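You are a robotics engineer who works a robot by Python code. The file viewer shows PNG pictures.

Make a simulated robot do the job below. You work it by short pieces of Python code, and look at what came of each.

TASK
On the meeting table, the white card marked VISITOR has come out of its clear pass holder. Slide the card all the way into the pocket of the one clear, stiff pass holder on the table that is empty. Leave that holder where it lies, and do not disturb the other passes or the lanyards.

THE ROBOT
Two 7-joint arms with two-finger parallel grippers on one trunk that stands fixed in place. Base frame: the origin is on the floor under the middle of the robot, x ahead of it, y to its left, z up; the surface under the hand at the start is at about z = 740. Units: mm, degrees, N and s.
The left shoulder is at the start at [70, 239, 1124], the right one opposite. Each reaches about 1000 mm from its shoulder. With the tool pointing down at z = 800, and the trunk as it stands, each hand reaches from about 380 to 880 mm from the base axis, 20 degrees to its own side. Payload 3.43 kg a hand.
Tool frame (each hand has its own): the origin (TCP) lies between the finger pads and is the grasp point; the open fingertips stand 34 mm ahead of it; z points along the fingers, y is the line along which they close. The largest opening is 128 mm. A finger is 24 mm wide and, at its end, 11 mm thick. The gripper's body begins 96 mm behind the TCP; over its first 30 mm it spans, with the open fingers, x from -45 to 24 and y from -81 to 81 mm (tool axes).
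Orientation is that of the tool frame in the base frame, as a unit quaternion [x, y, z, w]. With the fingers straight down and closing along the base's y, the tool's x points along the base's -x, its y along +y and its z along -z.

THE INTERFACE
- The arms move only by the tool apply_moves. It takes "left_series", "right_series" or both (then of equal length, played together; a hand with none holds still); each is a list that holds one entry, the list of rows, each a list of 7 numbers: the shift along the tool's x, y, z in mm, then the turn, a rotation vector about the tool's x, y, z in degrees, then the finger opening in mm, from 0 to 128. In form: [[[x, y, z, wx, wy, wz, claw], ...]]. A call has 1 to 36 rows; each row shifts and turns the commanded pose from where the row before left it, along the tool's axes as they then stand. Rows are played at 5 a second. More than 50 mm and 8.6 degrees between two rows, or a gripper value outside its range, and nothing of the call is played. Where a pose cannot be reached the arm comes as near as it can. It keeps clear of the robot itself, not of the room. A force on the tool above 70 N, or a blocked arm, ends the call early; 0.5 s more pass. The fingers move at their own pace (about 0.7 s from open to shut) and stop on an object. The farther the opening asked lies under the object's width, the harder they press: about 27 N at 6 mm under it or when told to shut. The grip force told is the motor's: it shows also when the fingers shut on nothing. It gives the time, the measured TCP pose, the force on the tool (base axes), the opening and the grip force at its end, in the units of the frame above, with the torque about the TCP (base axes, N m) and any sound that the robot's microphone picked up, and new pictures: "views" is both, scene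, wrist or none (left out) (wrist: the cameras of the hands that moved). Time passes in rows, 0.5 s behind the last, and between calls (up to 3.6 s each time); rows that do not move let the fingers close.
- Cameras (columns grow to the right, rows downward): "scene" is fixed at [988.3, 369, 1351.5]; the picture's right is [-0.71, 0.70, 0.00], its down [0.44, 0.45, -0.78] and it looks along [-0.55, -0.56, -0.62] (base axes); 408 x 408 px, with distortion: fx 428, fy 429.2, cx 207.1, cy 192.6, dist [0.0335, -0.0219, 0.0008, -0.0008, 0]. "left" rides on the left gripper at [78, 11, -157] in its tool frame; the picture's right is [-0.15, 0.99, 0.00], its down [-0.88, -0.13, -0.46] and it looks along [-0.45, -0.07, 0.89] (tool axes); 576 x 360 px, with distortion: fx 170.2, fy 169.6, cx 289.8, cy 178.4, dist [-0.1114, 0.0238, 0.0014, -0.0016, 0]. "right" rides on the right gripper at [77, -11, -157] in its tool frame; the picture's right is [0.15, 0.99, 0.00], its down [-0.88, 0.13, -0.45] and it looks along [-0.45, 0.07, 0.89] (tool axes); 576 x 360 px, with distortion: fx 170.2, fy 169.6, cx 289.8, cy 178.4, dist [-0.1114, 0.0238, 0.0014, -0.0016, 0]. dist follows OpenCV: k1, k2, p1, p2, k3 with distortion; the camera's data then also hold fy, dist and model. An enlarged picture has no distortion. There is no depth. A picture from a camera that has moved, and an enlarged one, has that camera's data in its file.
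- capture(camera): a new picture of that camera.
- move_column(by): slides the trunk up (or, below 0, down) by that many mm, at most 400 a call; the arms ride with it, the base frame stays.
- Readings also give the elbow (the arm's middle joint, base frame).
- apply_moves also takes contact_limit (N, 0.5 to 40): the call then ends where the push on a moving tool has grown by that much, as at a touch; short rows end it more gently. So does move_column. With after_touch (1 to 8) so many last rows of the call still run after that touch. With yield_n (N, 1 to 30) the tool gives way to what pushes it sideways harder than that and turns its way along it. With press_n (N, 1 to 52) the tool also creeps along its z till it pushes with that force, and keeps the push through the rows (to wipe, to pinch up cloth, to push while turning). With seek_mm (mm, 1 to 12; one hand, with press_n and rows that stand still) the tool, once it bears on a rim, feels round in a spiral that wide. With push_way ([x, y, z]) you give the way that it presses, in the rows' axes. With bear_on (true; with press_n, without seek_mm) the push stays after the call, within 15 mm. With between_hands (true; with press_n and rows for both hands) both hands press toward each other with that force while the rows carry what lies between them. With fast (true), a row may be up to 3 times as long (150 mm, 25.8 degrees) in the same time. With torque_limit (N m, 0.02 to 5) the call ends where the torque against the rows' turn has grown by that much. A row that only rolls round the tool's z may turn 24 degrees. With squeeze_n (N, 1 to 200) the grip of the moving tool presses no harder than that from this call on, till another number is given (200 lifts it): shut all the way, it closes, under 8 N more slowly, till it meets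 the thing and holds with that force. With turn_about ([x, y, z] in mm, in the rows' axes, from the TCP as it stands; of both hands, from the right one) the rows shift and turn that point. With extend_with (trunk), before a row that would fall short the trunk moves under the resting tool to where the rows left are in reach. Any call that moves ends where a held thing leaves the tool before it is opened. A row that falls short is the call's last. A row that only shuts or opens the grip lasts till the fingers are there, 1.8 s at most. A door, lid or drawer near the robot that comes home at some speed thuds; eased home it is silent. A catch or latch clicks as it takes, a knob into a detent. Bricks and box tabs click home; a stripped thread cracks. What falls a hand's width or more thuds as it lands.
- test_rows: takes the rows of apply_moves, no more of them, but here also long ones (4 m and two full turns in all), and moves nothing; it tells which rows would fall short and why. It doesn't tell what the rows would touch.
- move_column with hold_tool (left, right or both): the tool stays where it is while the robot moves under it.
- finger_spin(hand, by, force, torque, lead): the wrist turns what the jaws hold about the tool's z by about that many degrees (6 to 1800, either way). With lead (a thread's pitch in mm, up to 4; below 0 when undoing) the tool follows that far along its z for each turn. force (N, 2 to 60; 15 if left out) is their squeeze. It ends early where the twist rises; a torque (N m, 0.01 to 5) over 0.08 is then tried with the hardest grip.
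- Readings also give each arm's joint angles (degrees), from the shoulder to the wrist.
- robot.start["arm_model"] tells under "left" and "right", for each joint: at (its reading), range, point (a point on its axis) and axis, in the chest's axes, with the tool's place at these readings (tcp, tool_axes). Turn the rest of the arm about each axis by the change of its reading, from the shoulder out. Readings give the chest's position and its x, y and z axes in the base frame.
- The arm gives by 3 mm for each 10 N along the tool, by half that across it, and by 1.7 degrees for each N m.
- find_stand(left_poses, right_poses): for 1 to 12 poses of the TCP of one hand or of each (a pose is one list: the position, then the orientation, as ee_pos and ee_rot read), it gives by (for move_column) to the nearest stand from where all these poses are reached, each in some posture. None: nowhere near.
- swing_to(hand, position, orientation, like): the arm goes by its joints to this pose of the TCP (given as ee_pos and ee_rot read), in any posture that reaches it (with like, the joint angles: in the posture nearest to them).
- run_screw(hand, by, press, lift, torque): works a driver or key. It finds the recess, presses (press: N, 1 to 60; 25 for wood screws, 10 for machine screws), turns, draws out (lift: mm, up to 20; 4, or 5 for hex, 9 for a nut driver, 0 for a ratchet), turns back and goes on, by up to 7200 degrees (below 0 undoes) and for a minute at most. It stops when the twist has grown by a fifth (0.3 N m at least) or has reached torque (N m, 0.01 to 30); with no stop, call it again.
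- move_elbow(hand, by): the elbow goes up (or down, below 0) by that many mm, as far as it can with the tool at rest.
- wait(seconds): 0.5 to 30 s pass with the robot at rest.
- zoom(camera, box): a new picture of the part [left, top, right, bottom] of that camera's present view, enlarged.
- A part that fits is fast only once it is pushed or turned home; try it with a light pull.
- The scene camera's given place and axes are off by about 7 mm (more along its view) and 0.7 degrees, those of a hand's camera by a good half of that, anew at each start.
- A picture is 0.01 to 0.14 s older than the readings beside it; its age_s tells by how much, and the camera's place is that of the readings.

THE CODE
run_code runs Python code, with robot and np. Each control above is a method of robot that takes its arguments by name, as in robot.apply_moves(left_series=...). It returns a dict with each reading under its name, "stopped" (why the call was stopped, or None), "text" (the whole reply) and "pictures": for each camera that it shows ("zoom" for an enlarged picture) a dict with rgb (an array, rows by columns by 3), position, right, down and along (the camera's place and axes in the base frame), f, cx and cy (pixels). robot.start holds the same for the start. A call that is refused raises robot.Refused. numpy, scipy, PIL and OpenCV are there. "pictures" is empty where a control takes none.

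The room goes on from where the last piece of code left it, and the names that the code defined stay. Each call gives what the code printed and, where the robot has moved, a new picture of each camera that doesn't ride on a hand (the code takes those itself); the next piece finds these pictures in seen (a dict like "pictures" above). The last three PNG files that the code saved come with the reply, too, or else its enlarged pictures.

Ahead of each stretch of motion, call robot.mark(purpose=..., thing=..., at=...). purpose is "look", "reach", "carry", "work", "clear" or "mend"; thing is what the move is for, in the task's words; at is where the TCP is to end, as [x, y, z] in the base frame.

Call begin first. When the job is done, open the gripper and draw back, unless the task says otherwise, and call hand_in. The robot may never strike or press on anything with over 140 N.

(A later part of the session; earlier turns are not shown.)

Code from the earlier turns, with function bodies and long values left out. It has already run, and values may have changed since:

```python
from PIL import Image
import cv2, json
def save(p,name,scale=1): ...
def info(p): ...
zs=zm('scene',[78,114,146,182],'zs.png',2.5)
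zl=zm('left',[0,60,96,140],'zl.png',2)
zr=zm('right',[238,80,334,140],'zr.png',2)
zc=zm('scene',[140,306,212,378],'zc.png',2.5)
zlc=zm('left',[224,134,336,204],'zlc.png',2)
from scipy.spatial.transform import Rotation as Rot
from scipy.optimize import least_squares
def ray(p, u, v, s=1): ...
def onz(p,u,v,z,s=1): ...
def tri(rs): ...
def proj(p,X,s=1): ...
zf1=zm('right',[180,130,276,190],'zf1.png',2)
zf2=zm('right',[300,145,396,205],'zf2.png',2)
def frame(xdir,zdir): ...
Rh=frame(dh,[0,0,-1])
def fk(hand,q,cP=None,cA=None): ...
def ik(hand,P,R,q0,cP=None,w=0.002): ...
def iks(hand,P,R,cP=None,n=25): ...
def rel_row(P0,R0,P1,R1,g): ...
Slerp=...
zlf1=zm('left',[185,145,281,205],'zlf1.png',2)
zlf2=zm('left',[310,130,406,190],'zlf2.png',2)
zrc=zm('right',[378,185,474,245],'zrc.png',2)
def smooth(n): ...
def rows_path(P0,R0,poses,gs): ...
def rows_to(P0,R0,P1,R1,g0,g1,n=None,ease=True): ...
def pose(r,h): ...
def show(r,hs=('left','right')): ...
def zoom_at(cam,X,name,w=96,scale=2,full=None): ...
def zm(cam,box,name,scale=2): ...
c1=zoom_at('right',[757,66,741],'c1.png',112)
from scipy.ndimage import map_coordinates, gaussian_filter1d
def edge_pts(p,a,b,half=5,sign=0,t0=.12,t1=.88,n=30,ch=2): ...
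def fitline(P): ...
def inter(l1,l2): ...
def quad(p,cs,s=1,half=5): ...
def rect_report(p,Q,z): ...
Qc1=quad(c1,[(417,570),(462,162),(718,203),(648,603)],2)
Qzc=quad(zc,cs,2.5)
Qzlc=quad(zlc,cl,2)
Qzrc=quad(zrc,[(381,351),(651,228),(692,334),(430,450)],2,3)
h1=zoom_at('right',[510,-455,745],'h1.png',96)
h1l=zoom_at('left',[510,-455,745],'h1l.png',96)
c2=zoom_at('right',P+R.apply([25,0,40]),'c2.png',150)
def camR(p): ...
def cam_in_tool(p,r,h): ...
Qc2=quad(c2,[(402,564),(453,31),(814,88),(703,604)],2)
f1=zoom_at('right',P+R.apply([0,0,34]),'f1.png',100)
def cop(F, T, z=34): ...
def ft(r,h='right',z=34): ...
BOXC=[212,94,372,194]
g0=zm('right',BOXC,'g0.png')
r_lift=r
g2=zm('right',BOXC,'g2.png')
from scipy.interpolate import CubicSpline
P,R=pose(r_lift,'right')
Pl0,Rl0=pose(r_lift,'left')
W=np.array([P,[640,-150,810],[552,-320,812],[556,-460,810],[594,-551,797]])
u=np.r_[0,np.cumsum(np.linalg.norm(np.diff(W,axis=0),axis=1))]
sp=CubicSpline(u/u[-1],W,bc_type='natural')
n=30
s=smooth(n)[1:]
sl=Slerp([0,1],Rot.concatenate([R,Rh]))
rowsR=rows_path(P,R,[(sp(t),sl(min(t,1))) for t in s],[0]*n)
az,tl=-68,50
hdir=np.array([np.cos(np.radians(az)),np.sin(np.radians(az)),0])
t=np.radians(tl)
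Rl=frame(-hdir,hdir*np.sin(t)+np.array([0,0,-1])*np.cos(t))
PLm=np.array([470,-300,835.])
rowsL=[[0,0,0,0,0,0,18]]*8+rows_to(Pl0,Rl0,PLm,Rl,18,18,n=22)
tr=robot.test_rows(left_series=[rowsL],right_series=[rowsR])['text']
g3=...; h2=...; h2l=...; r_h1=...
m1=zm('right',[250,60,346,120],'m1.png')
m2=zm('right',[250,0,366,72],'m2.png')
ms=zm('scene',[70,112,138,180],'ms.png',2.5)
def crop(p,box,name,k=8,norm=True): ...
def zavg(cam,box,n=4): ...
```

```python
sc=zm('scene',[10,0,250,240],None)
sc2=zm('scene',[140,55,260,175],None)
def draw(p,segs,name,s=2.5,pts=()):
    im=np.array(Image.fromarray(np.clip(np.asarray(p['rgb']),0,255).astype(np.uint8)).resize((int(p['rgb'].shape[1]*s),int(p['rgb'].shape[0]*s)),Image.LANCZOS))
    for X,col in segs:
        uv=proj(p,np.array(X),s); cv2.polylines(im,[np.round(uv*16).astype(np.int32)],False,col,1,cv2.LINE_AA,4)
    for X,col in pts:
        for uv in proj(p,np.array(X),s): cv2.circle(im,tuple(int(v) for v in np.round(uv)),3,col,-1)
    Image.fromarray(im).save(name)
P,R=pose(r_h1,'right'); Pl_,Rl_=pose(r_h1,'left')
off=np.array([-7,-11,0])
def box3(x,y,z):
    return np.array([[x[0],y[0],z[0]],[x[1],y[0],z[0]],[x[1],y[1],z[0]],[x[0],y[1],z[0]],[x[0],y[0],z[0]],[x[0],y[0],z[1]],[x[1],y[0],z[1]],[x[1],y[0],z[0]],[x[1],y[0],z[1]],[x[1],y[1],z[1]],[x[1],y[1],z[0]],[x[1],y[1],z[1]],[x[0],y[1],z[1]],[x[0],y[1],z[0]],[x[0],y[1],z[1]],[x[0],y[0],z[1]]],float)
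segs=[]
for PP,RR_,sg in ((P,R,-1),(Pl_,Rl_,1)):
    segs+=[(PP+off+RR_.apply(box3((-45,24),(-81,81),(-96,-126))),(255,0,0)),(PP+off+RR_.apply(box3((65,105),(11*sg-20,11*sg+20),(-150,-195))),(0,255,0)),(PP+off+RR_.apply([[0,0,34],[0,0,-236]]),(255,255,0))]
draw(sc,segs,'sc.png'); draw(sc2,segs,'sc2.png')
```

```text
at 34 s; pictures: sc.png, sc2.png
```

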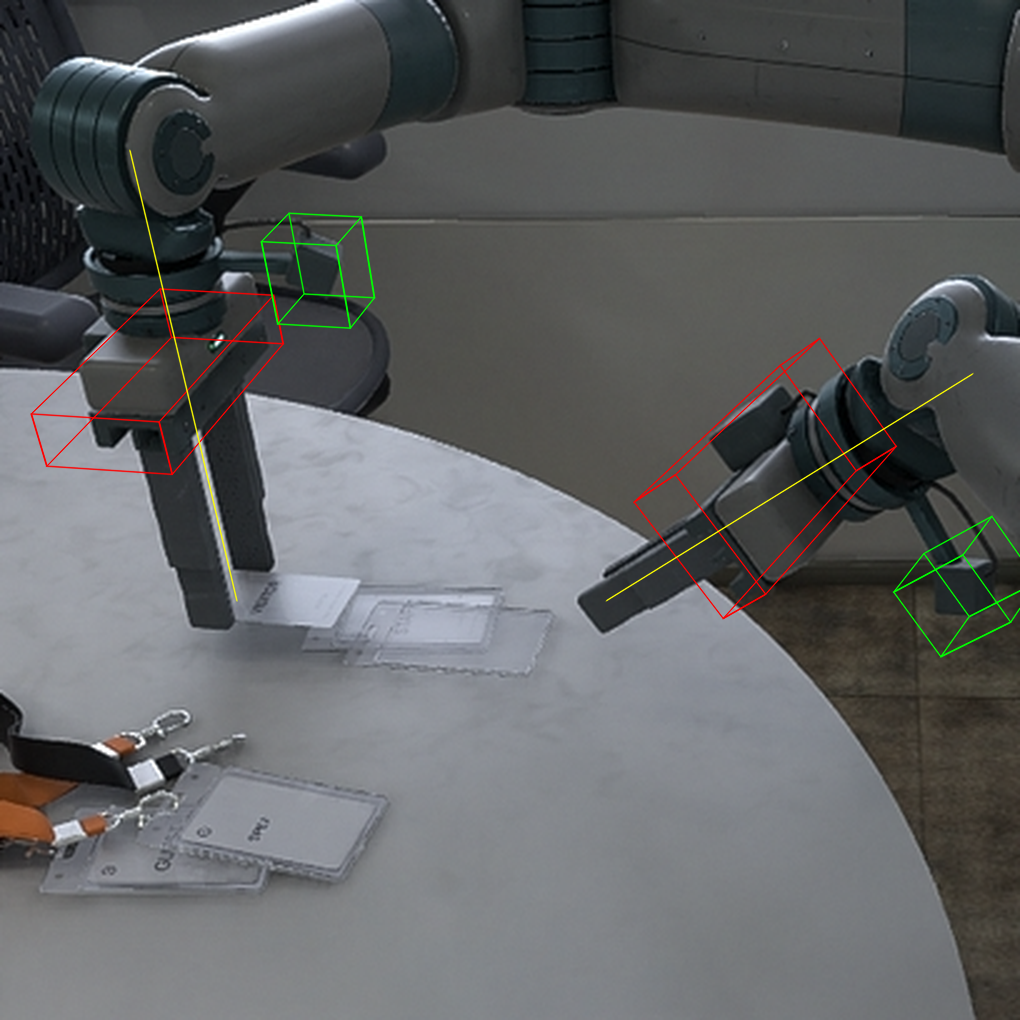

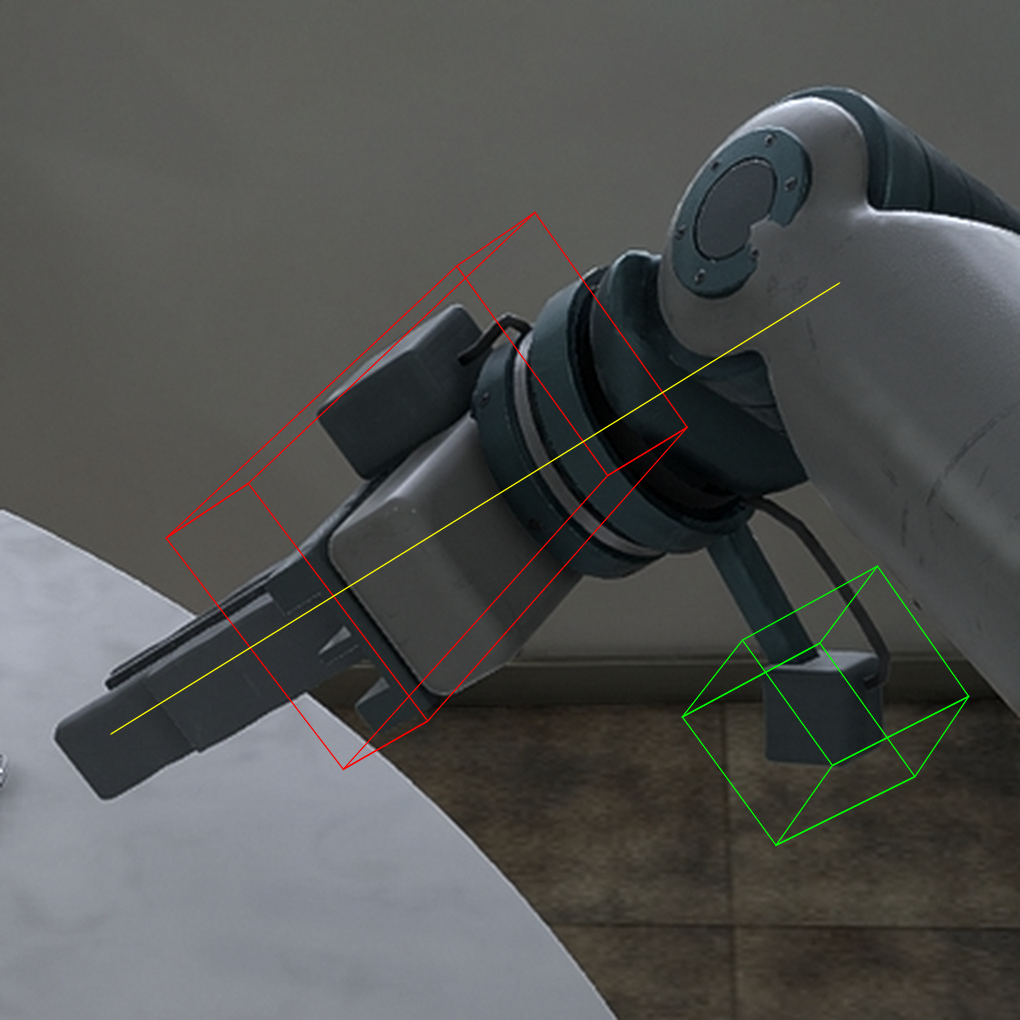

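```python
# point features, manual clicks: (picture, cam, pose-group, scale, {name:(u,v)})
obs=[
 (zs,'S','s',2.5,dict(logo=(251,533),ed0=(339,456),ed1=(259,597),eslot=(298,527),sslot=(132,478),sd0=(163,410),n0=(318,398),n1=(612,401),n2=(563,555))),
 (ms,'S','s',2.5,dict(logo=(370,565),ed0=(460,487),ed1=(378,628),eslot=(418,557),sd1=(224,578),n0=(437,428),n1=(732,431),n2=(682,586))),
 (zl,'L','l0',2,dict(logo=(484,567),ed0=(378,484),ed1=(566,595),eslot=(477,542),sslot=(411,596),n0=(293,461),n1=(285,290),n2=(509,413),sd0=(314,548),sd1=(499,642))),
 (h1l,'L','l1',2,dict(logo=(542,478),ed1=(627,506),eslot=(537,459),sslot=(459,501),n0=(356,387),n1=(371,244),n2=(588,347))),
 (h2l,'L','l2',2,dict(eslot=(709,432),sslot=(698,480),n1=(383,416),en1=(391,331),en2=(670,253),en3=(784,361))),
 (zr,'R','r0',2,dict(logo=(391,541),ed0=(369,427),eslot=(425,520),sslot=(253,538),n0=(272,362),n1=(465,199),n2=(608,407),sd0=(186,450))),
 (h1,'R','r1',2,dict(logo=(635,547),ed0=(511,498),ed1=(706,538),eslot=(613,519),sslot=(604,616),sd0=(511,606),sd1=(693,627),n0=(441,514),n1=(334,322),n2=(557,351))),
 (m1,'R','r2',2,dict(logo=(561,501),ed0=(363,371),ed1=(781,438),eslot=(572,407),n0=(158,455),en0=(369,47),en3=(868,137))),
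 (m2,'R','r2',2,dict(n1=(154,472),n2=(541,488),en1=(378,73),en0=(328,633))),
 (g3,'R','r2',2,dict(logo=(610,66),sd0=(372,209),ed1=(751,26))),
]
for p,c,g,Q in ((zc,'S','s',Qzc),(zlc,'L','l0',Qzlc),(zrc,'R','r0',Qzrc),(c1,'R','r1',Qc1),(c2,'R','r3',Qc2)):
    obs.append((p,c,g,1,{'c%d'%i:tuple(Q[i]) for i in range(4)}))
CT={'R':(np.array([77.6,-11.5,-156.8]),Rot.from_matrix(np.array([[0.1467,0.9892,0],[-0.8801,0.1305,-0.4564],[-0.4515,0.067,0.8898]]).T)),
    'L':(np.array([77.6,11.4,-156.7]),Rot.from_matrix(np.array([[-0.1462,0.9893,0],[-0.8802,-0.1301,-0.4564],[-0.4515,-0.0667,0.8898]]).T))}
def intool(p,c):
    q=dict(p);M=CT[c][1].as_matrix();q.update(position=CT[c][0],right=M[:,0],down=M[:,1],along=M[:,2]);return q
fobs=[(zf1,'R',(675,235),1,-1,128.1),(zf1,'R',(675,445),-1,-1,128.1),(zf2,'R',(492,234),1,1,128.1),(zf2,'R',(431,427),-1,1,128.1),
      (f1,'R',(248,219),1,-1,66.1),(f1,'R',(886,312),1,1,66.1),
      (zlf1,'L',(639,214),1,-1,127.9),(zlf1,'L',(699,412),-1,-1,127.9),(zlf2,'L',(408,230),1,1,127.9),(zlf2,'L',(407,440),-1,1,127.9),
      (h2l,'L',(577,399),1,-1,17.8),(h2l,'L',(772,371),1,1,17.8)]
def corr(p,e,g=None):
    q=dict(p);R=camR(p);pos=np.array(p['position'])+R.apply(e[:3]);R=R*Rot.from_rotvec(np.radians(e[3:6]))
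    if g is not None: pos=pos+g[:3];R=Rot.from_rotvec(np.radians(g[3:]))*R
    M=R.as_matrix();q.update(position=pos,right=M[:,0],down=M[:,1],along=M[:,2]);return q
names=sorted({k for o in obs for k in o[4]}); groups=sorted({o[2] for o in obs}-{'s'})
X0={k:tri([ray(o[0],*o[4][k],o[3]) for o in obs if k in o[4]])[0] if len({o[2] for o in obs if k in o[4]})>1 else [onz(o[0],*o[4][k],746,o[3]) for o in obs if k in o[4]][0] for k in names}
def unpack(x):
    E=dict(zip('SLR',x[:18].reshape(3,6)));G=dict(zip(groups,x[18:18+6*len(groups)].reshape(-1,6)));X=dict(zip(names,x[18+6*len(groups):].reshape(-1,3)));return E,G,X
def res(x):
    E,G,X=unpack(x);out=[]
    for p,c,g,s,d in obs:
        q=corr(p,E[c],G.get(g)); out+=list(((proj(q,np.array([X[k] for k in d]),s)-np.array(list(d.values())))/s/0.5).ravel())
    for p,c,uv,sx,sy,w in fobs:
        out+=list((proj(corr(intool(p,c),E[c]),np.array([11.75*sx,sy*(w/2+1.2),34]),2)[0]-uv)/2/1.0)
    out+=list(E['S']/[7,7,10,.7,.7,.7])+list(E['L']/[3,3,4,.4,.4,.4])+list(E['R']/[3,3,4,.4,.4,.4])
    for g in groups: out+=list(G[g]/[.8,.8,.8,.12,.12,.12])
    out+=[(X['c%d'%i][2]-741)/0.5 for i in range(4)]+[(X[k][2]-746)/3 for k in ('en0','en2')]
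    return np.array(out)
sol=least_squares(res,np.r_[np.zeros(18+6*len(groups)),np.array([X0[k] for k in names]).ravel()],loss='soft_l1')
E,G,X=unpack(sol.x); print(np.sqrt(np.mean(sol.fun**2)))
for d in (E,G,X):
    for k,v in d.items(): print(k,v)
```

```text
0.5692276882185915
S [ 2.   -0.93 -1.81 -0.44 -0.   -0.2 ]
L [-1.33  1.59  2.16  0.41 -0.19 -0.37]
R [ 2.   -0.5   0.11  0.16 -0.04 -0.16]
l0 [ 0.4   0.33  0.32 -0.02 -0.    0.1 ]
l1 [-0.08 -0.02 -0.09  0.02 -0.01 -0.07]
l2 [-0.93 -0.67 -0.53  0.02  0.12 -0.03]
r0 [ 0.15  1.13 -0.04  0.04 -0.03  0.04]
r1 [-0.39  0.11 -0.23  0.11  0.05  0.01]
r2 [ 0.06 -0.54  0.03 -0.07 -0.01 -0.05]
r3 [ 0.6  -0.1  -0.63 -0.01 -0.02 -0.  ]
c0 [767.42  14.4  741.19]
c1 [706.89  74.83 741.  ]
c2 [745.21 113.07 741.04]
c3 [805.59  52.46 741.16]
ed0 [ 523.11 -499.42  744.07]
ed1 [ 557.21 -471.87  744.11]
en0 [ 504.44 -479.97  746.  ]
en1 [ 471.4  -439.59  744.74]
en2 [ 508.8 -406.1  746. ]
en3 [ 542.56 -449.34  744.76]
eslot [ 540.34 -485.85  743.76]
logo [ 546.19 -492.56  741.74]
n0 [ 513.76 -520.88  742.22]
n1 [ 476.99 -484.21  741.91]
n2 [ 511.69 -449.52  742.15]
sd0 [ 534.57 -538.29  740.99]
sd1 [ 565.58 -507.38  741.16]
sslot [ 550.27 -523.04  740.69]
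at 34 s; pictures: none, as the robot has not moved
```

```python
a=np.radians(128.9); dh=np.array([np.cos(a),np.sin(a),0]); vh=np.array([np.sin(a),-np.cos(a),0]); Rh=frame(dh,[0,0,-1]); print(vh,Rh.as_matrix()[:,1])
O=np.array([540.25,-485.75,0])+12*dh
def H2W(u,v,z): return O+u*dh+v*vh+[0,0,z]
def W2H(Pw): Pw=np.array(Pw)-O; return np.stack([Pw@dh,Pw@vh,Pw[...,2]],-1)
def top(p,z,ur,vr,name,k=8,norm=True):
    us=np.arange(ur[1],ur[0],-1/k);vs=np.arange(vr[0],vr[1],1/k);V,U=np.meshgrid(vs,us)
    Pw=O+U.reshape(-1,1)*dh+V.reshape(-1,1)*vh+[0,0,z];uv=proj(p,Pw).reshape(*U.shape,2).astype(np.float32)
    src=np.asarray(p['rgb']).astype(np.float32)
    if norm: lo,hi=np.percentile(src,[1,99.9]); src=np.clip((src-lo)/(hi-lo),0,1).astype(np.float32)*255
    im=np.clip(cv2.remap(src,uv[...,0],uv[...,1],cv2.INTER_CUBIC),0,255).astype(np.uint8)
    for u in range(int(np.ceil(ur[0]/10))*10,ur[1],10):
        y=int((ur[1]-u)*k); cv2.putText(im,str(u),(2,y),0,.45,(255,255,0),1)
        for v in range(int(np.ceil(vr[0]/10))*10,vr[1],10):
            x=int((v-vr[0])*k); cv2.drawMarker(im,(x,y),(255,0,0),0,6); cv2.putText(im,str(v),(x,12),0,.45,(255,255,0),1)
    Image.fromarray(im).save(name)
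top(corr(h2,E['R'],G['r2']),745,(-50,90),(-70,45),'t1.png',7)
q=corr(m1,E['R'],G['r2'])
for n_,uv,z in (('mouthL',(320,225),746.4),('mouthR',(860,315),746.4),('tabL',(290,436),744),('tabR',(830,519),744),('sideL',(260,130),746.4),('sideR',(958,170),746.4),('sideL0',(245,350),744),('sideR0',(907,430),744),('railR',(886,290),745),('railR2',(944,10),745),('railL',(288,200),745)):
    print(n_,W2H(onz(q,*uv,z,2)))
q=corr(m2,E['R'],G['r2'])
for n_,uv,z in (('sideL',(295,20),746.4),('sideR',(914,20),746.4),('railL',(338,20),745),('railR',(872,20),745)):
    print(n_,W2H(onz(q,*uv,z,2)))
gq=[(388,574),(435,60),(790,116),(682,614)]
for g in (g0,g2,g3):
    Q=quad(g,gq,2,3); qq=corr(intool(g,'R'),E['R']); print(np.array([onz(qq,*a,33.2) for a in Q])[:,:2].ravel())
print('TCP in H',W2H(pose(r_h1,'right')[0]))
```

```text
[0.78 0.63 0.  ] [0.78 0.63 0.  ]
mouthL [  0.02 -27.35 746.4 ]
mouthR [ -0.03  27.12 746.4 ]
tabL [-18.92 -28.79 744.  ]
tabR [-18.7   28.84 744.  ]
sideL [  6.98 -33.86 746.4 ]
sideR [ 13.27  33.66 746.4 ]
sideL0 [-11.74 -34.08 744.  ]
sideR0 [ -9.32  34.85 744.  ]
railR [  2.57  29.44 745.  ]
railR2 [ 25.68  29.31 745.  ]
railL [  1.77 -30.81 745.  ]
sideL [ 69.32 -34.06 746.4 ]
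sideR [ 78.83  33.42 746.4 ]
railL [ 70.56 -29.51 745.  ]
railR [ 78.82  29.1  745.  ]
[-15.15 -27.39  70.65 -27.28  70.62  27.   -15.32  26.86]
[-15.24 -27.41  70.69 -27.32  70.67  27.   -15.26  26.97]
[-15.28 -27.46  70.64 -27.3   70.69  26.97 -15.31  27.01]
TCP in H [-93.46   1.67 797.5 ]
at 34 s; pictures: t1.png
```

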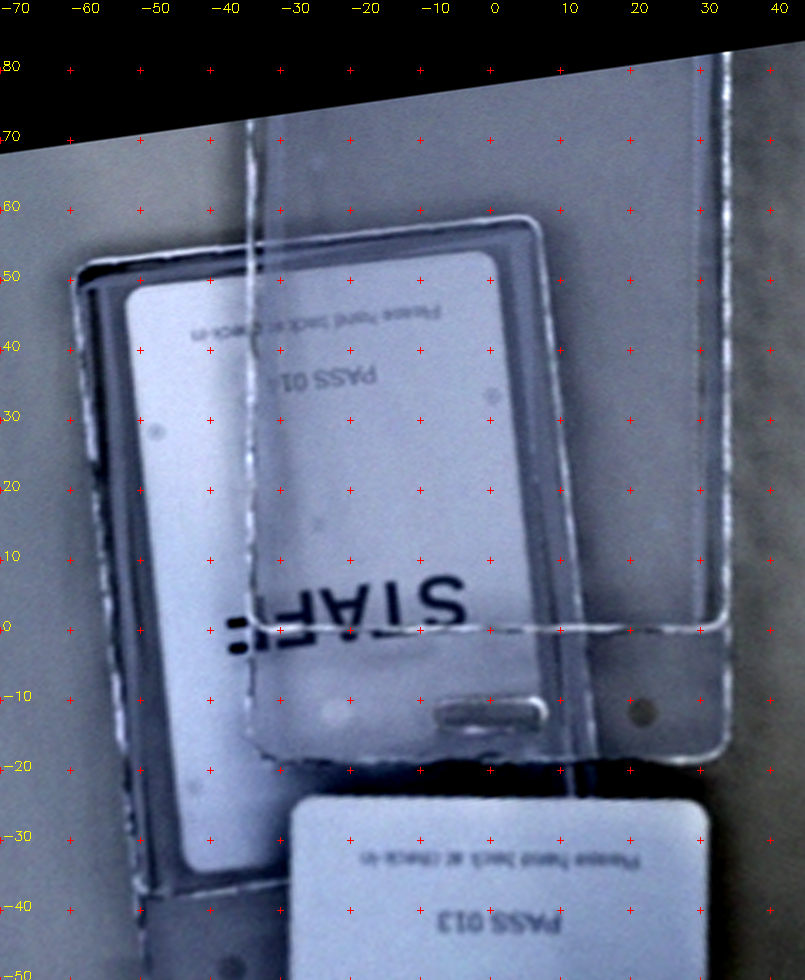

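```python
P,R=pose(r_h1,'right'); Pl_,Rl_=pose(r_h1,'left')
PLh=H2W(38,-12,746.5)-Rl.apply([12,0,34])
NOSE=np.array([70.6,-0.15,34])
Rp=Rh*Rot.from_rotvec([0,-np.radians(1.5),0])
PR1=H2W(-11,-0.15,751)-Rp.apply(NOSE)
W=np.array([Pl_,PLh+[-5,28,26],PLh+[0,0,7]]);u=np.r_[0,np.cumsum(np.linalg.norm(np.diff(W,axis=0),axis=1))]; sp=CubicSpline(u/u[-1],W,bc_type='natural')
n=10;s=smooth(n)[1:]; sl=Slerp([0,1],Rot.concatenate([Rl_,Rl]))
rowsL=rows_path(Pl_,Rl_,[(sp(t),sl(min(t,1))) for t in s],[18]*n)
rowsR=rows_to(P,R,PR1,Rp,0,0,n=n)
tr=robot.test_rows(left_series=[rowsL],right_series=[rowsR])['text']; print(tr)
if 'every row is in reach' in tr:
    robot.mark(purpose='reach',thing='empty pass holder',at=PLh.tolist())
    r=robot.apply_moves(left_series=[rowsL],right_series=[rowsR]); show(r); r_h2=r
def where(r):
    P,R=pose(r,'right'); Pl_,Rl_=pose(r,'left')
    print('nose',W2H(P+R.apply(NOSE)),'tips',W2H(P+R.apply([0,0,34])),'rot',np.degrees((Rh.inv()*R).as_rotvec()),'| left edge',W2H(Pl_+Rl_.apply([12,0,34])),'ly',Rl_.as_matrix()[2,1].round(4))
where(r)
a1=zm('right',[200,0,392,130],'a1.png')
a1l=zoom_at('left',H2W(0,0,745),'a1l.png',96)
a1s=zm('scene',[70,112,138,180],'a1s.png',2.5)
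```

```text
every row is in reach
t 36.5 stopped None chest [3.8, -2.7, 1014.3]
  left [ 491.1 -437.2  782.2] x [-0.242, 0.5988, -0.7635] z [0.2867, -0.7076, -0.6458] F [-0.2, 0.4, 0.5] T [-0.02, 0.03, -0.01] w 17.8 0.1 q [82.1, -19.1, -94.5, 82.7, -132.5, 48.4, -131.4]
  right [ 583.2 -539.5  785.5] x [-0.6302, 0.7762, -0.0205] z [0.0119, -0.0168, -0.9998] F [0.7, -0.4, 0.3] T [0.01, -0.01, 0.0] w 53.5 7.3 q [88.3, 69.2, -85.9, 91.3, 88.1, -92.0, 73.0]
nose [-10.92  -0.73 750.06] tips [-81.5   -0.37 751.51] rot [ 0.07 -1.18 -0.17] | left edge [ 39.22 -13.03 751.08] ly 0.0004
at 36 s; pictures: scene, a1.png, a1l.png, a1s.png
```

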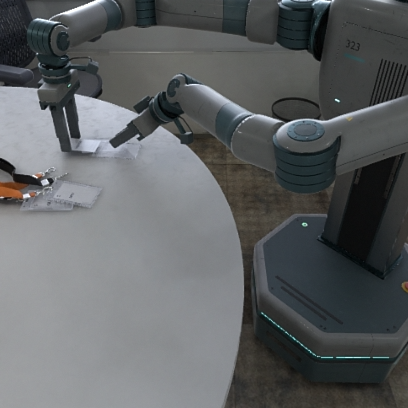

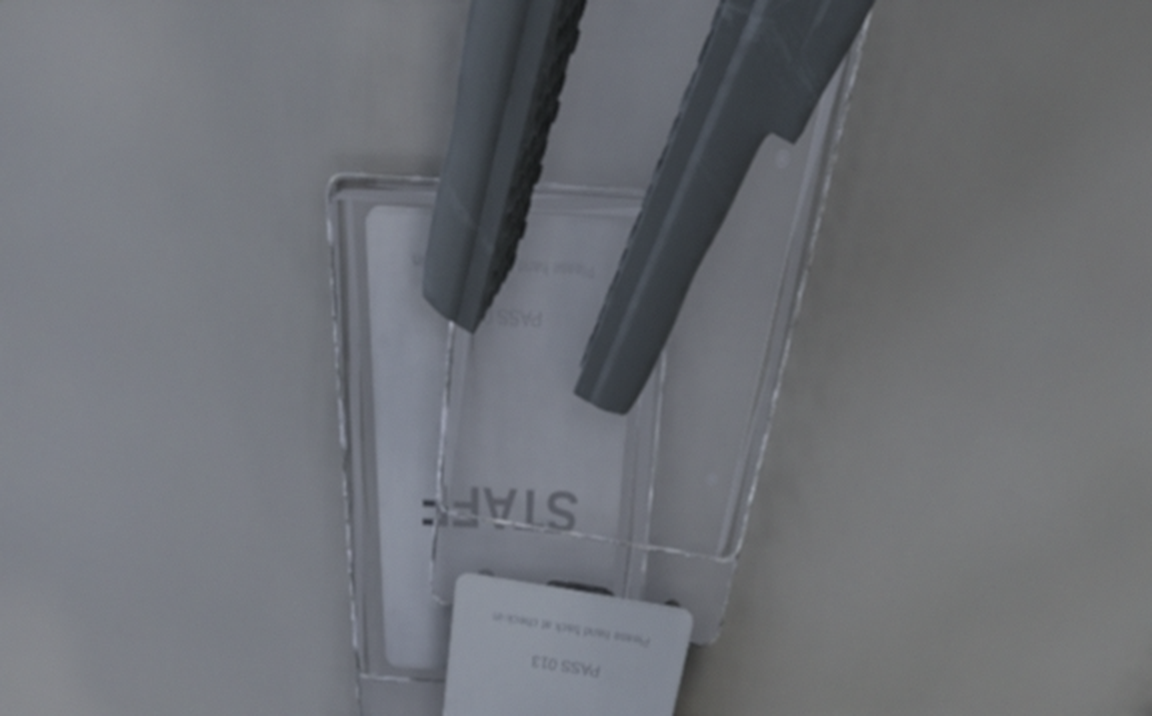

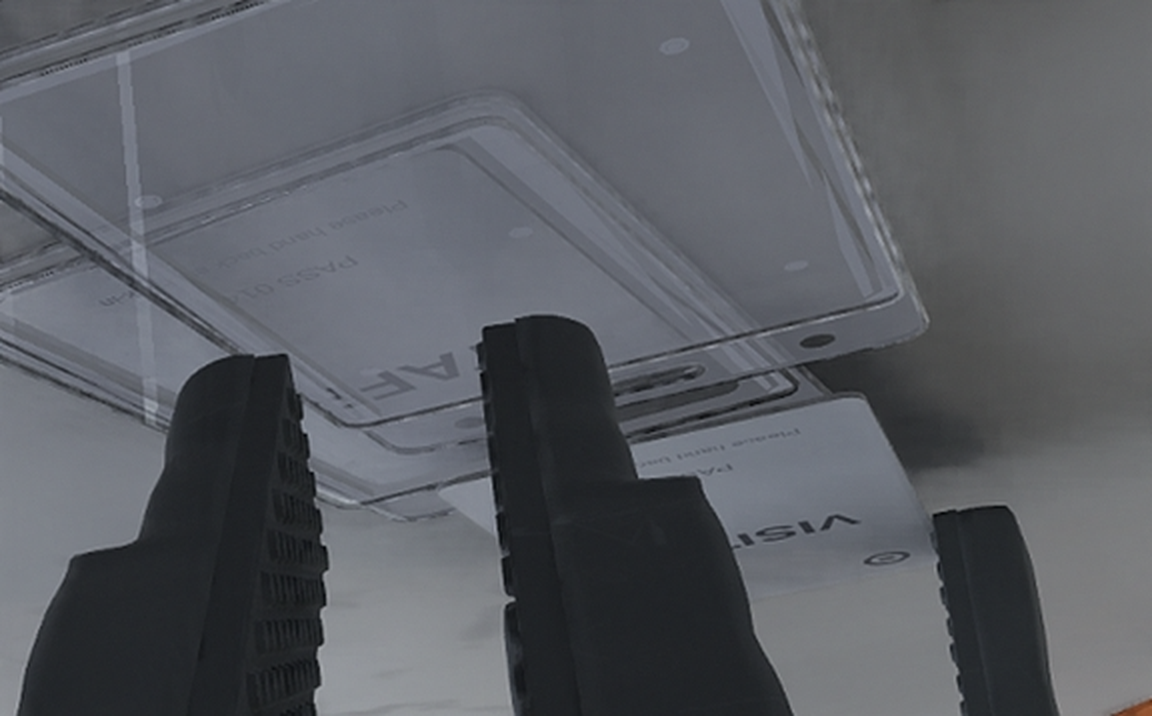

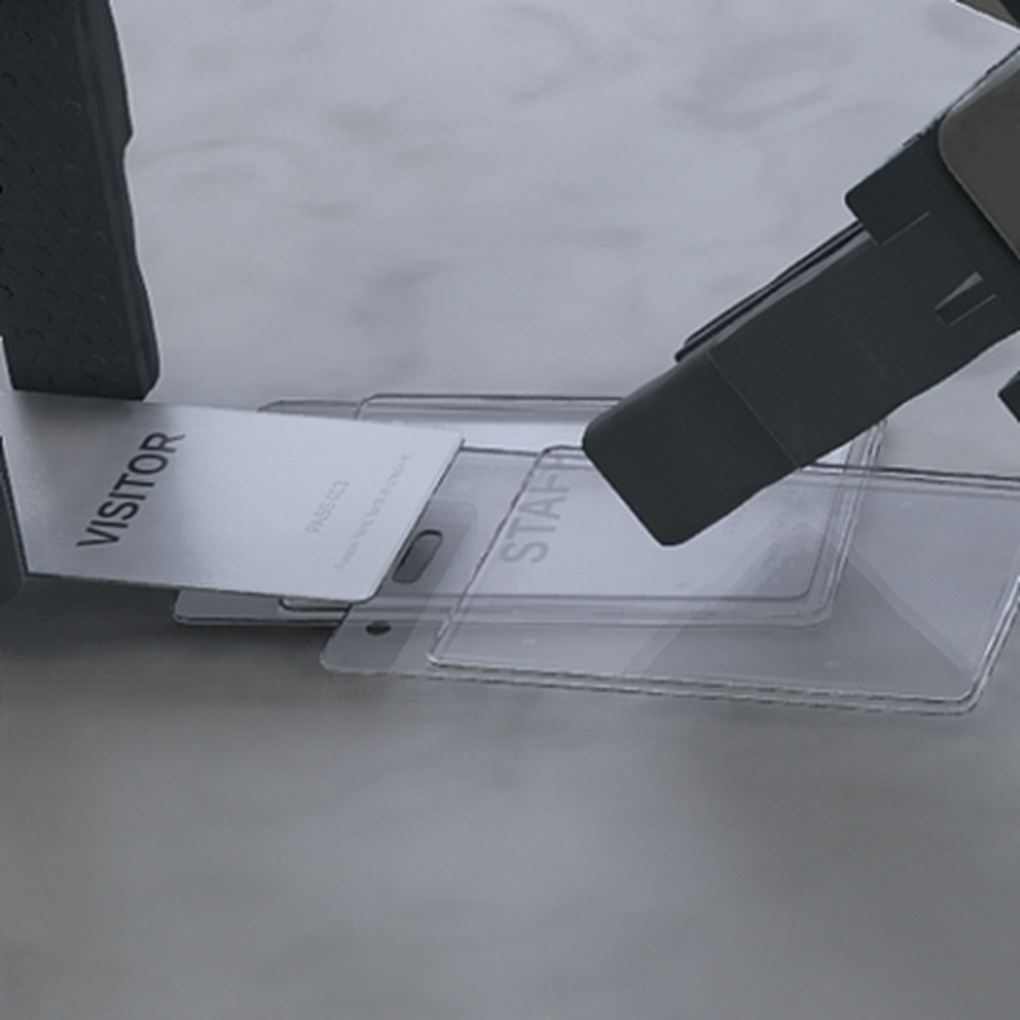

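```python
Pl_,Rl_=pose(r_h2,'left'); dn=Rl_.inv().apply([0,0,-1.])
robot.mark(purpose='work',thing='empty pass holder (hold it still)',at=PLh.tolist())
rows=[list(dn*1.0)+[0,0,0,18]]*2+[list(dn*0.5)+[0,0,0,18]]*12
r=robot.apply_moves(left_series=[[[float(v) for v in x] for x in rows]],contact_limit=2.5); show(r,['left']); where(r)
r=robot.apply_moves(left_series=[[[0,0,0,0,0,0,18]]*6],press_n=6,push_way=dn.tolist(),bear_on=True); show(r); where(r); r_h3=r
a2=zm('right',[250,50,346,110],'a2.png')
a2l=zoom_at('left',H2W(0,0,745),'a2l.png',96)
a2s=zm('scene',[70,112,138,180],'a2s.png',2.5)
```

```text
t 39.9 stopped stopped in row 14 (left hand): the force on the tool changed by as much as was asked; the commanded pose now lies on the row's line, as far along as the tool got chest [3.8, -2.7, 1014.3]
  left [ 491.9 -438.1  776.4] x [-0.2423, 0.5978, -0.7642] z [0.2856, -0.7088, -0.645] F [0.2, -0.3, 1.4] T [0.01, 0.0, 0.01] w 17.8 0.0 q [81.5, -19.1, -94.9, 82.4, -133.1, 48.0, -131.2]
nose [-10.99  -0.8  749.96] tips [-81.58  -0.43 751.41] rot [ 0.07 -1.18 -0.17] | left edge [ 38.   -13.04 745.3 ] ly -0.0011
t 41.3 stopped None chest [3.4, -2.3, 1014.4]
  left [ 490.6 -437.8  776.4] x [-0.2398, 0.5949, -0.7672] z [0.2868, -0.7116, -0.6414] F [0.9, 0.2, 5.6] T [-0.06, -0.06, 0.0] w 17.8 0.1 q [81.4, -19.1, -94.9, 82.5, -133.5, 47.8, -131.0]
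  right [ 583.1 -539.4  785.6] x [-0.6302, 0.7762, -0.0205] z [0.0119, -0.0168, -0.9998] F [0.1, 0.3, -0.5] T [0.02, 0.01, 0.02] w 53.5 7.7 q [88.3, 69.2, -85.9, 91.2, 88.2, -92.0, 72.9]
nose [-10.78  -0.75 750.16] tips [-81.36  -0.38 751.61] rot [ 0.07 -1.18 -0.17] | left edge [ 38.91 -13.89 745.39] ly -0.0001
at 41 s; pictures: scene, a2.png, a2l.png, a2s.png
```

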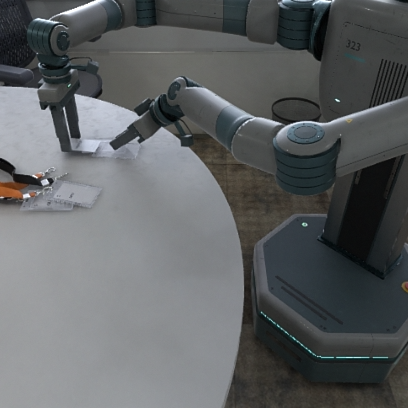

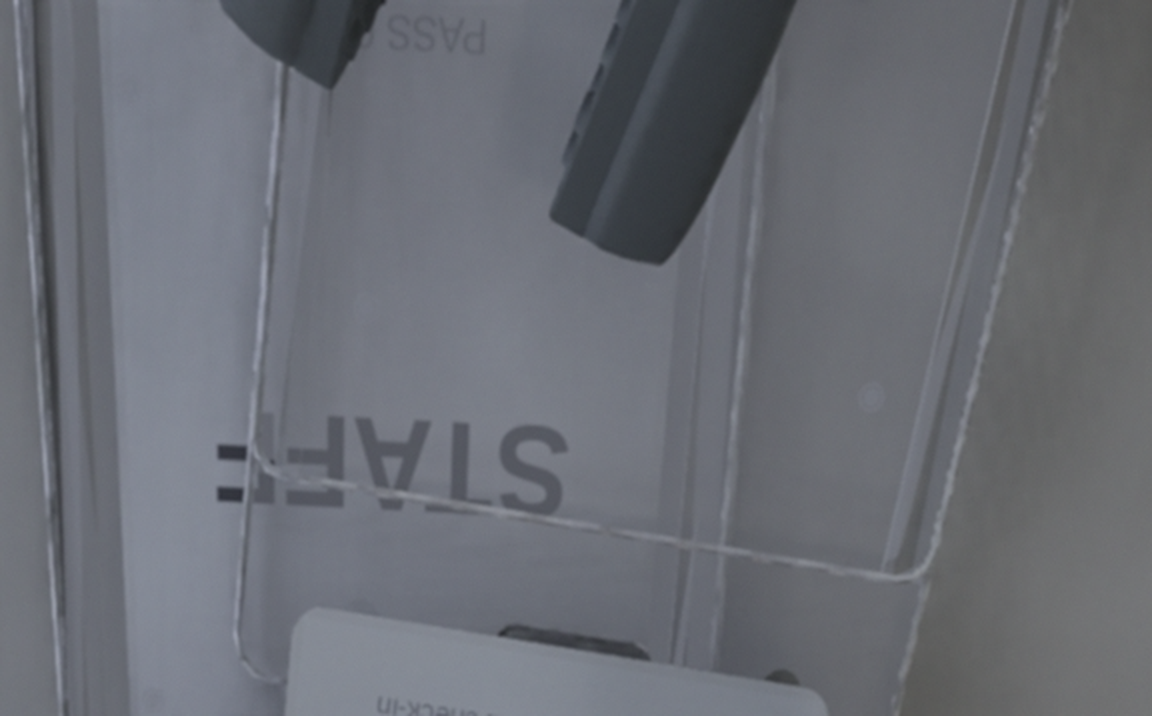

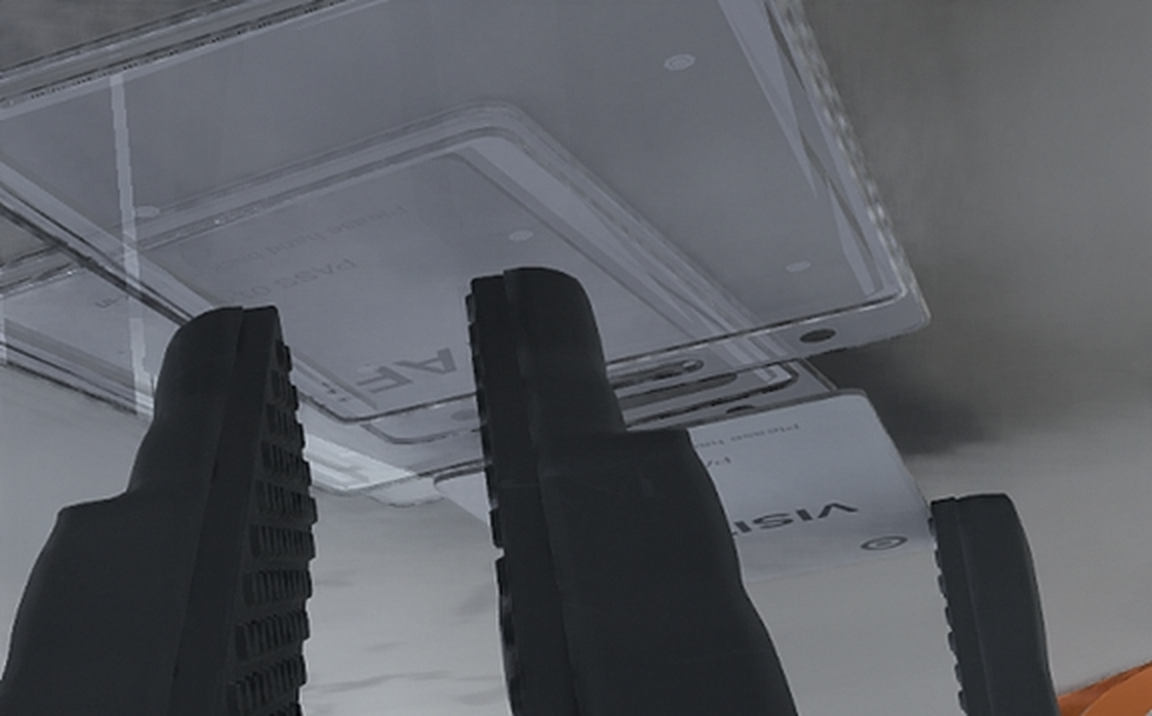

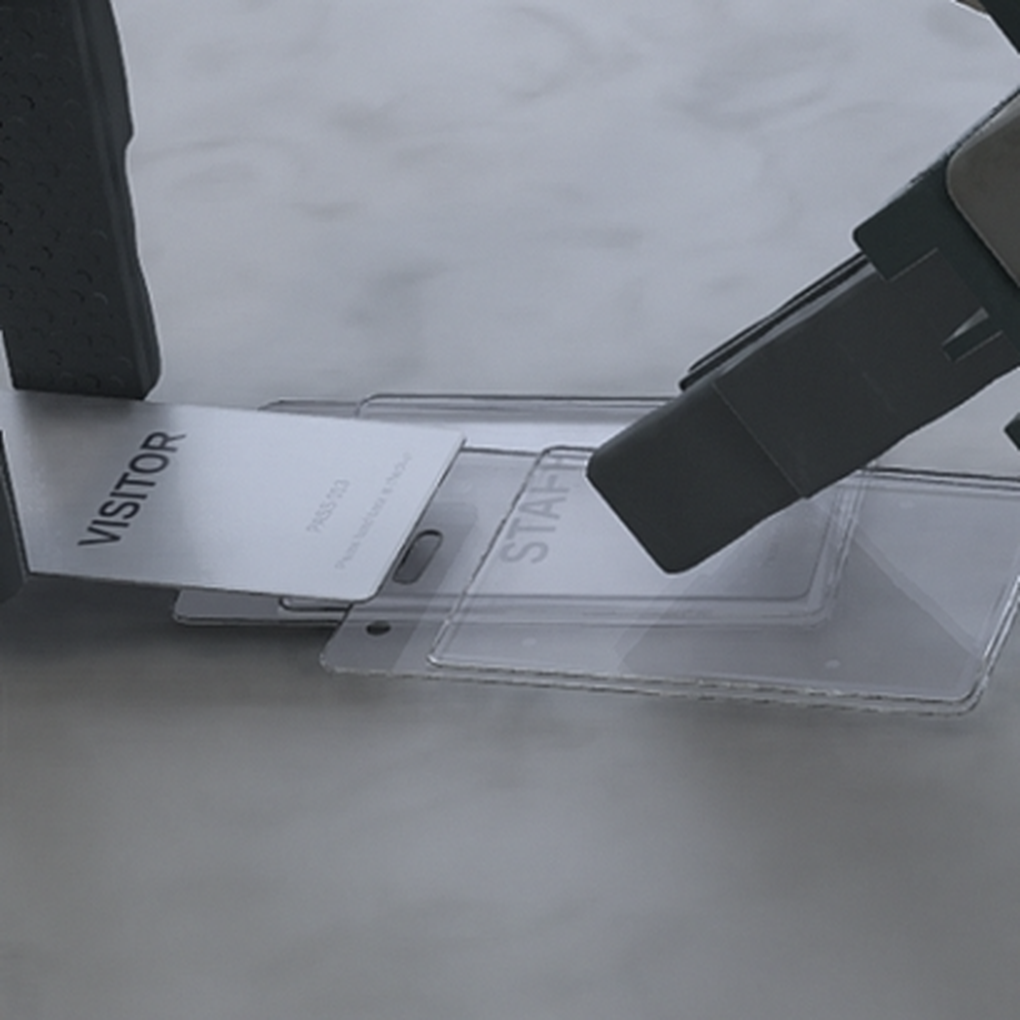

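```python
print({k:W2H(X[k]) for k in ('ed0','ed1','en1','en3','n2','logo')})
def line_obs(p,A,B,kind,half=4,n=14,sig=0.8):
    # kind: 'ridge','valley', +1/-1 step along left normal in image
    a,b=proj(p,np.array([A,B]));im=np.asarray(p['rgb'],float).mean(2)
    d=(b-a)/np.linalg.norm(b-a);nn=np.array([-d[1],d[0]]);ss=np.arange(-half-3,half+3.01,.1);out=[]
    L=np.linalg.norm(b-a)/n/2
    for t in (np.arange(n)+.5)/n:
        c=a+(b-a)*t
        if not(6<c[0]<im.shape[1]-6 and 6<c[1]<im.shape[0]-6): continue
        pr=np.mean([map_coordinates(im,[(c[1]+k*d[1]+ss*nn[1]),(c[0]+k*d[0]+ss*nn[0])],order=1,mode='nearest') for k in np.linspace(-L,L,9)],0)
        if kind in('ridge','valley'):
            g=gaussian_filter1d(pr,sig*10,mode='nearest')-gaussian_filter1d(pr,sig*25,mode='nearest'); g=g if kind=='ridge' else -g
        else: g=gaussian_filter1d(pr,sig*10,order=1,mode='nearest')*kind
        g[np.abs(ss)>half]=-1e9
        out.append(c+nn*ss[np.argmax(g)])
    return np.array(out).reshape(-1,2)
def blob(p,Xw,sign,rad,srch=5):
    im=np.asarray(p['rgb'],float).mean(2);th=np.linspace(0,2*np.pi,16,endpoint=False);c=np.stack([np.cos(th),np.sin(th),0*th],1)
    inn=proj(p,np.r_[Xw+c*rad*.75,Xw+c*rad*.4]);out=proj(p,Xw+c*rad*1.3);best=None
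    gx,gy=np.meshgrid(np.arange(-srch,srch+.01,.2),np.arange(-srch,srch+.01,.2))
    f=lambda Q:np.mean([map_coordinates(im,[gy+q[1],gx+q[0]],order=1,mode='nearest') for q in Q],0)
    sc_=sign*(f(inn)-f(out));i=np.argmax(sc_)
    return proj(p,Xw)[0]+[gx.ravel()[i],gy.ravel()[i]],sc_.ravel()[i]
def ldist(p,A,B,pts):
    a,b=proj(p,np.array([A,B]));d=(b-a)/np.linalg.norm(b-a);return (pts-a)@np.array([-d[1],d[0]])
ZF=745.95
def register(p,c,lines,blobs,verbose=True):
    g=np.zeros(6)
    for half in (8,3):
        q=corr(p,E[c],g)
        LO=[(A,B,line_obs(q,A,B,k,half)) for A,B,k in lines]
        BO=[(Xw,blob(q,Xw,sg,rad,half)[0]) for Xw,sg,rad in blobs]
        def f(g):
            q=corr(p,E[c],g);o=list(g/[.8,.8,.8,.12,.12,.12])
            for A,B,pts in LO: o+=list(ldist(q,A,B,pts)/1.0)
            for Xw,uv in BO: o+=list((proj(q,Xw)[0]-uv)/0.4)
            return np.array(o)
        s=least_squares(f,g,loss='soft_l1');g=s.x
    if verbose: print(c,'g',g,'rms',np.sqrt(np.mean(s.fun[6:]**2)).round(2),'blobs',s.fun[len(s.fun)-2*len(BO):]*.4)
    return corr(p,E[c],g)
linesR=[(H2W(0,-28,ZF),H2W(0,28,ZF),'ridge'),(H2W(4,-33.9,ZF),H2W(30,-33.9,ZF),'ridge'),(H2W(4,33.7,ZF),H2W(40,33.7,ZF),'ridge')]
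linesL=[(H2W(0,-29,ZF),H2W(0,-19,ZF),'valley'),(H2W(0,2,ZF),H2W(0,28,ZF),'valley')]
qR=register(a2,'R',linesR,[(X['en3'],1,1.2)])
qL=register(a2l,'L',linesL,[(X['ed1'],-1,2.0),(X['en3'],1,1.2),(X['n2'],1,1.2)])
qS=corr(a2s,E['S'])
print('scene dot',blob(qS,X['ed1'],-1,2)[0]-proj(qS,X['ed1'])[0])
def card_pts(x,pts):
    # x: nose u,v,z(bottom), roll,pitch(nose down +),yaw ; pts in card coords (u from nose, v, z above bottom)
    pts=np.array(pts,float);r_,p_,y_=np.radians(x[3:6])
    u=x[0]+pts[:,0]-y_*pts[:,1];v=x[1]+pts[:,1]+y_*pts[:,0];z=x[2]+pts[:,2]-p_*pts[:,0]+r_*pts[:,1]
    return O+u[:,None]*dh+v[:,None]*vh+z[:,None]*np.array([0,0,1.])
def fit_card(x0,views,halves=(5,2.5),prior=(2,2,2,1,1,1)):
    x=np.array(x0,float)
    for half in halves:
        OB=[]
        for q,segs in views:
            for A,B in segs:
                Aw,Bw,Cw=card_pts(x,[A,B,(-40,0,.8)]);a,b,c=proj(q,np.array([Aw,Bw,Cw]));d=b-a
                OB.append((q,A,B,line_obs(q,Aw,Bw,np.sign(np.array([-d[1],d[0]])@(c-a)),half,8)))
        def f(y):
            o=list((y-x0)/prior)
            for q,A,B,pts in OB: o+=list(ldist(q,*card_pts(y,[A,B]),pts)/0.7)
            return np.array(o)
        x=least_squares(f,x,loss='soft_l1').x
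    print('card nose u,v,z',x[:3],'roll,pitch,yaw',x[3:],'res',[round(float(np.median(ldist(q,*card_pts(x,[A,B]),pts))),2) if len(pts) else None for q,A,B,pts in OB])
    return x
T_=0.78
a2c=zm('right',BOXC,None); qRc=dict(a2c); qRc.update({k:qR[k] for k in ('position','right','down','along')})
segR=[((0,-22,T_),(0,22,T_)),((-4,-27.1,T_),(-55,-27.1,T_)),((-4,27.1,T_),(-55,27.1,T_))]
segS=[((0,-22,T_),(0,22,T_)),((-4,-27,T_),(-50,-27,T_)),((-4,27,T_),(-50,27,T_))]
segL=[((0,8,T_),(0,23,T_)),((-4,27,T_),(-45,27,T_))]
x0=np.array([-10.8,-.7,750.2,0,1.2,0])
xa=fit_card(x0,[(qRc,segR),(qS,segS)])
xb=fit_card(x0,[(qRc,segR),(qL,segL)])
xc=fit_card(x0,[(qRc,segR),(qS,segS),(qL,segL)])
def overlay(q,x,name,s=2):
    C=card_pts(x,[(0,-27,T_),(0,27,T_),(-85.6,27,T_),(-85.6,-27,T_),(0,-27,T_)])
    Hm=[H2W(91,-34,ZF),H2W(0,-34,ZF),H2W(0,34,ZF),H2W(91,34,ZF),H2W(91,-34,ZF)];Tb=[H2W(0,-34,744.1),H2W(-19,-34,744.1),H2W(-19,34,744.1),H2W(0,34,744.1)]
    draw(q,[(C,(255,0,0)),(Hm,(0,255,0)),(Tb,(0,128,255))],name,s)
overlay(qS,xc,'o1.png',2.5);overlay(qL,xc,'o2.png');overlay(qRc,xc,'o3.png')
```

```text
{'ed0': array([-11.87, -21.92, 744.07]), 'ed1': array([-11.85,  21.92, 744.11]), 'en1': array([ 67.16, -24.6 , 744.74]), 'en3': array([ 14.89,  24.67, 744.76]), 'n2': array([ 34.13,   0.52, 742.15]), 'logo': array([-21.03,   0.34, 741.74])}
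R g [-0.02  1.03 -1.07  0.05  0.01 -0.05] rms 0.26 blobs [ 0.16 -0.01]
L g [-0.98 -0.93  0.02 -0.15  0.06 -0.2 ] rms 0.98 blobs [-0.57 -0.87 -0.1  -1.95  0.16 -0.13]
scene dot [-0.2  0.2]
card nose u,v,z [-10.74  -0.91 751.5 ] roll,pitch,yaw [-0.06  0.99 -0.07] res [0.03, -0.65, 0.45, -0.09, 0.02, 0.15]
card nose u,v,z [-10.87  -1.06 749.15] roll,pitch,yaw [ 1.51  3.34 -0.17] res [0.05, -0.37, -0.12, -0.27, 0.55]
card nose u,v,z [-10.76  -0.91 751.39] roll,pitch,yaw [-0.07  1.19 -0.04] res [-0.01, -0.64, 0.39, 0.06, 0.04, 0.21, 0.02, 0.09]
at 41 s; pictures: o1.png, o2.png, o3.png
```

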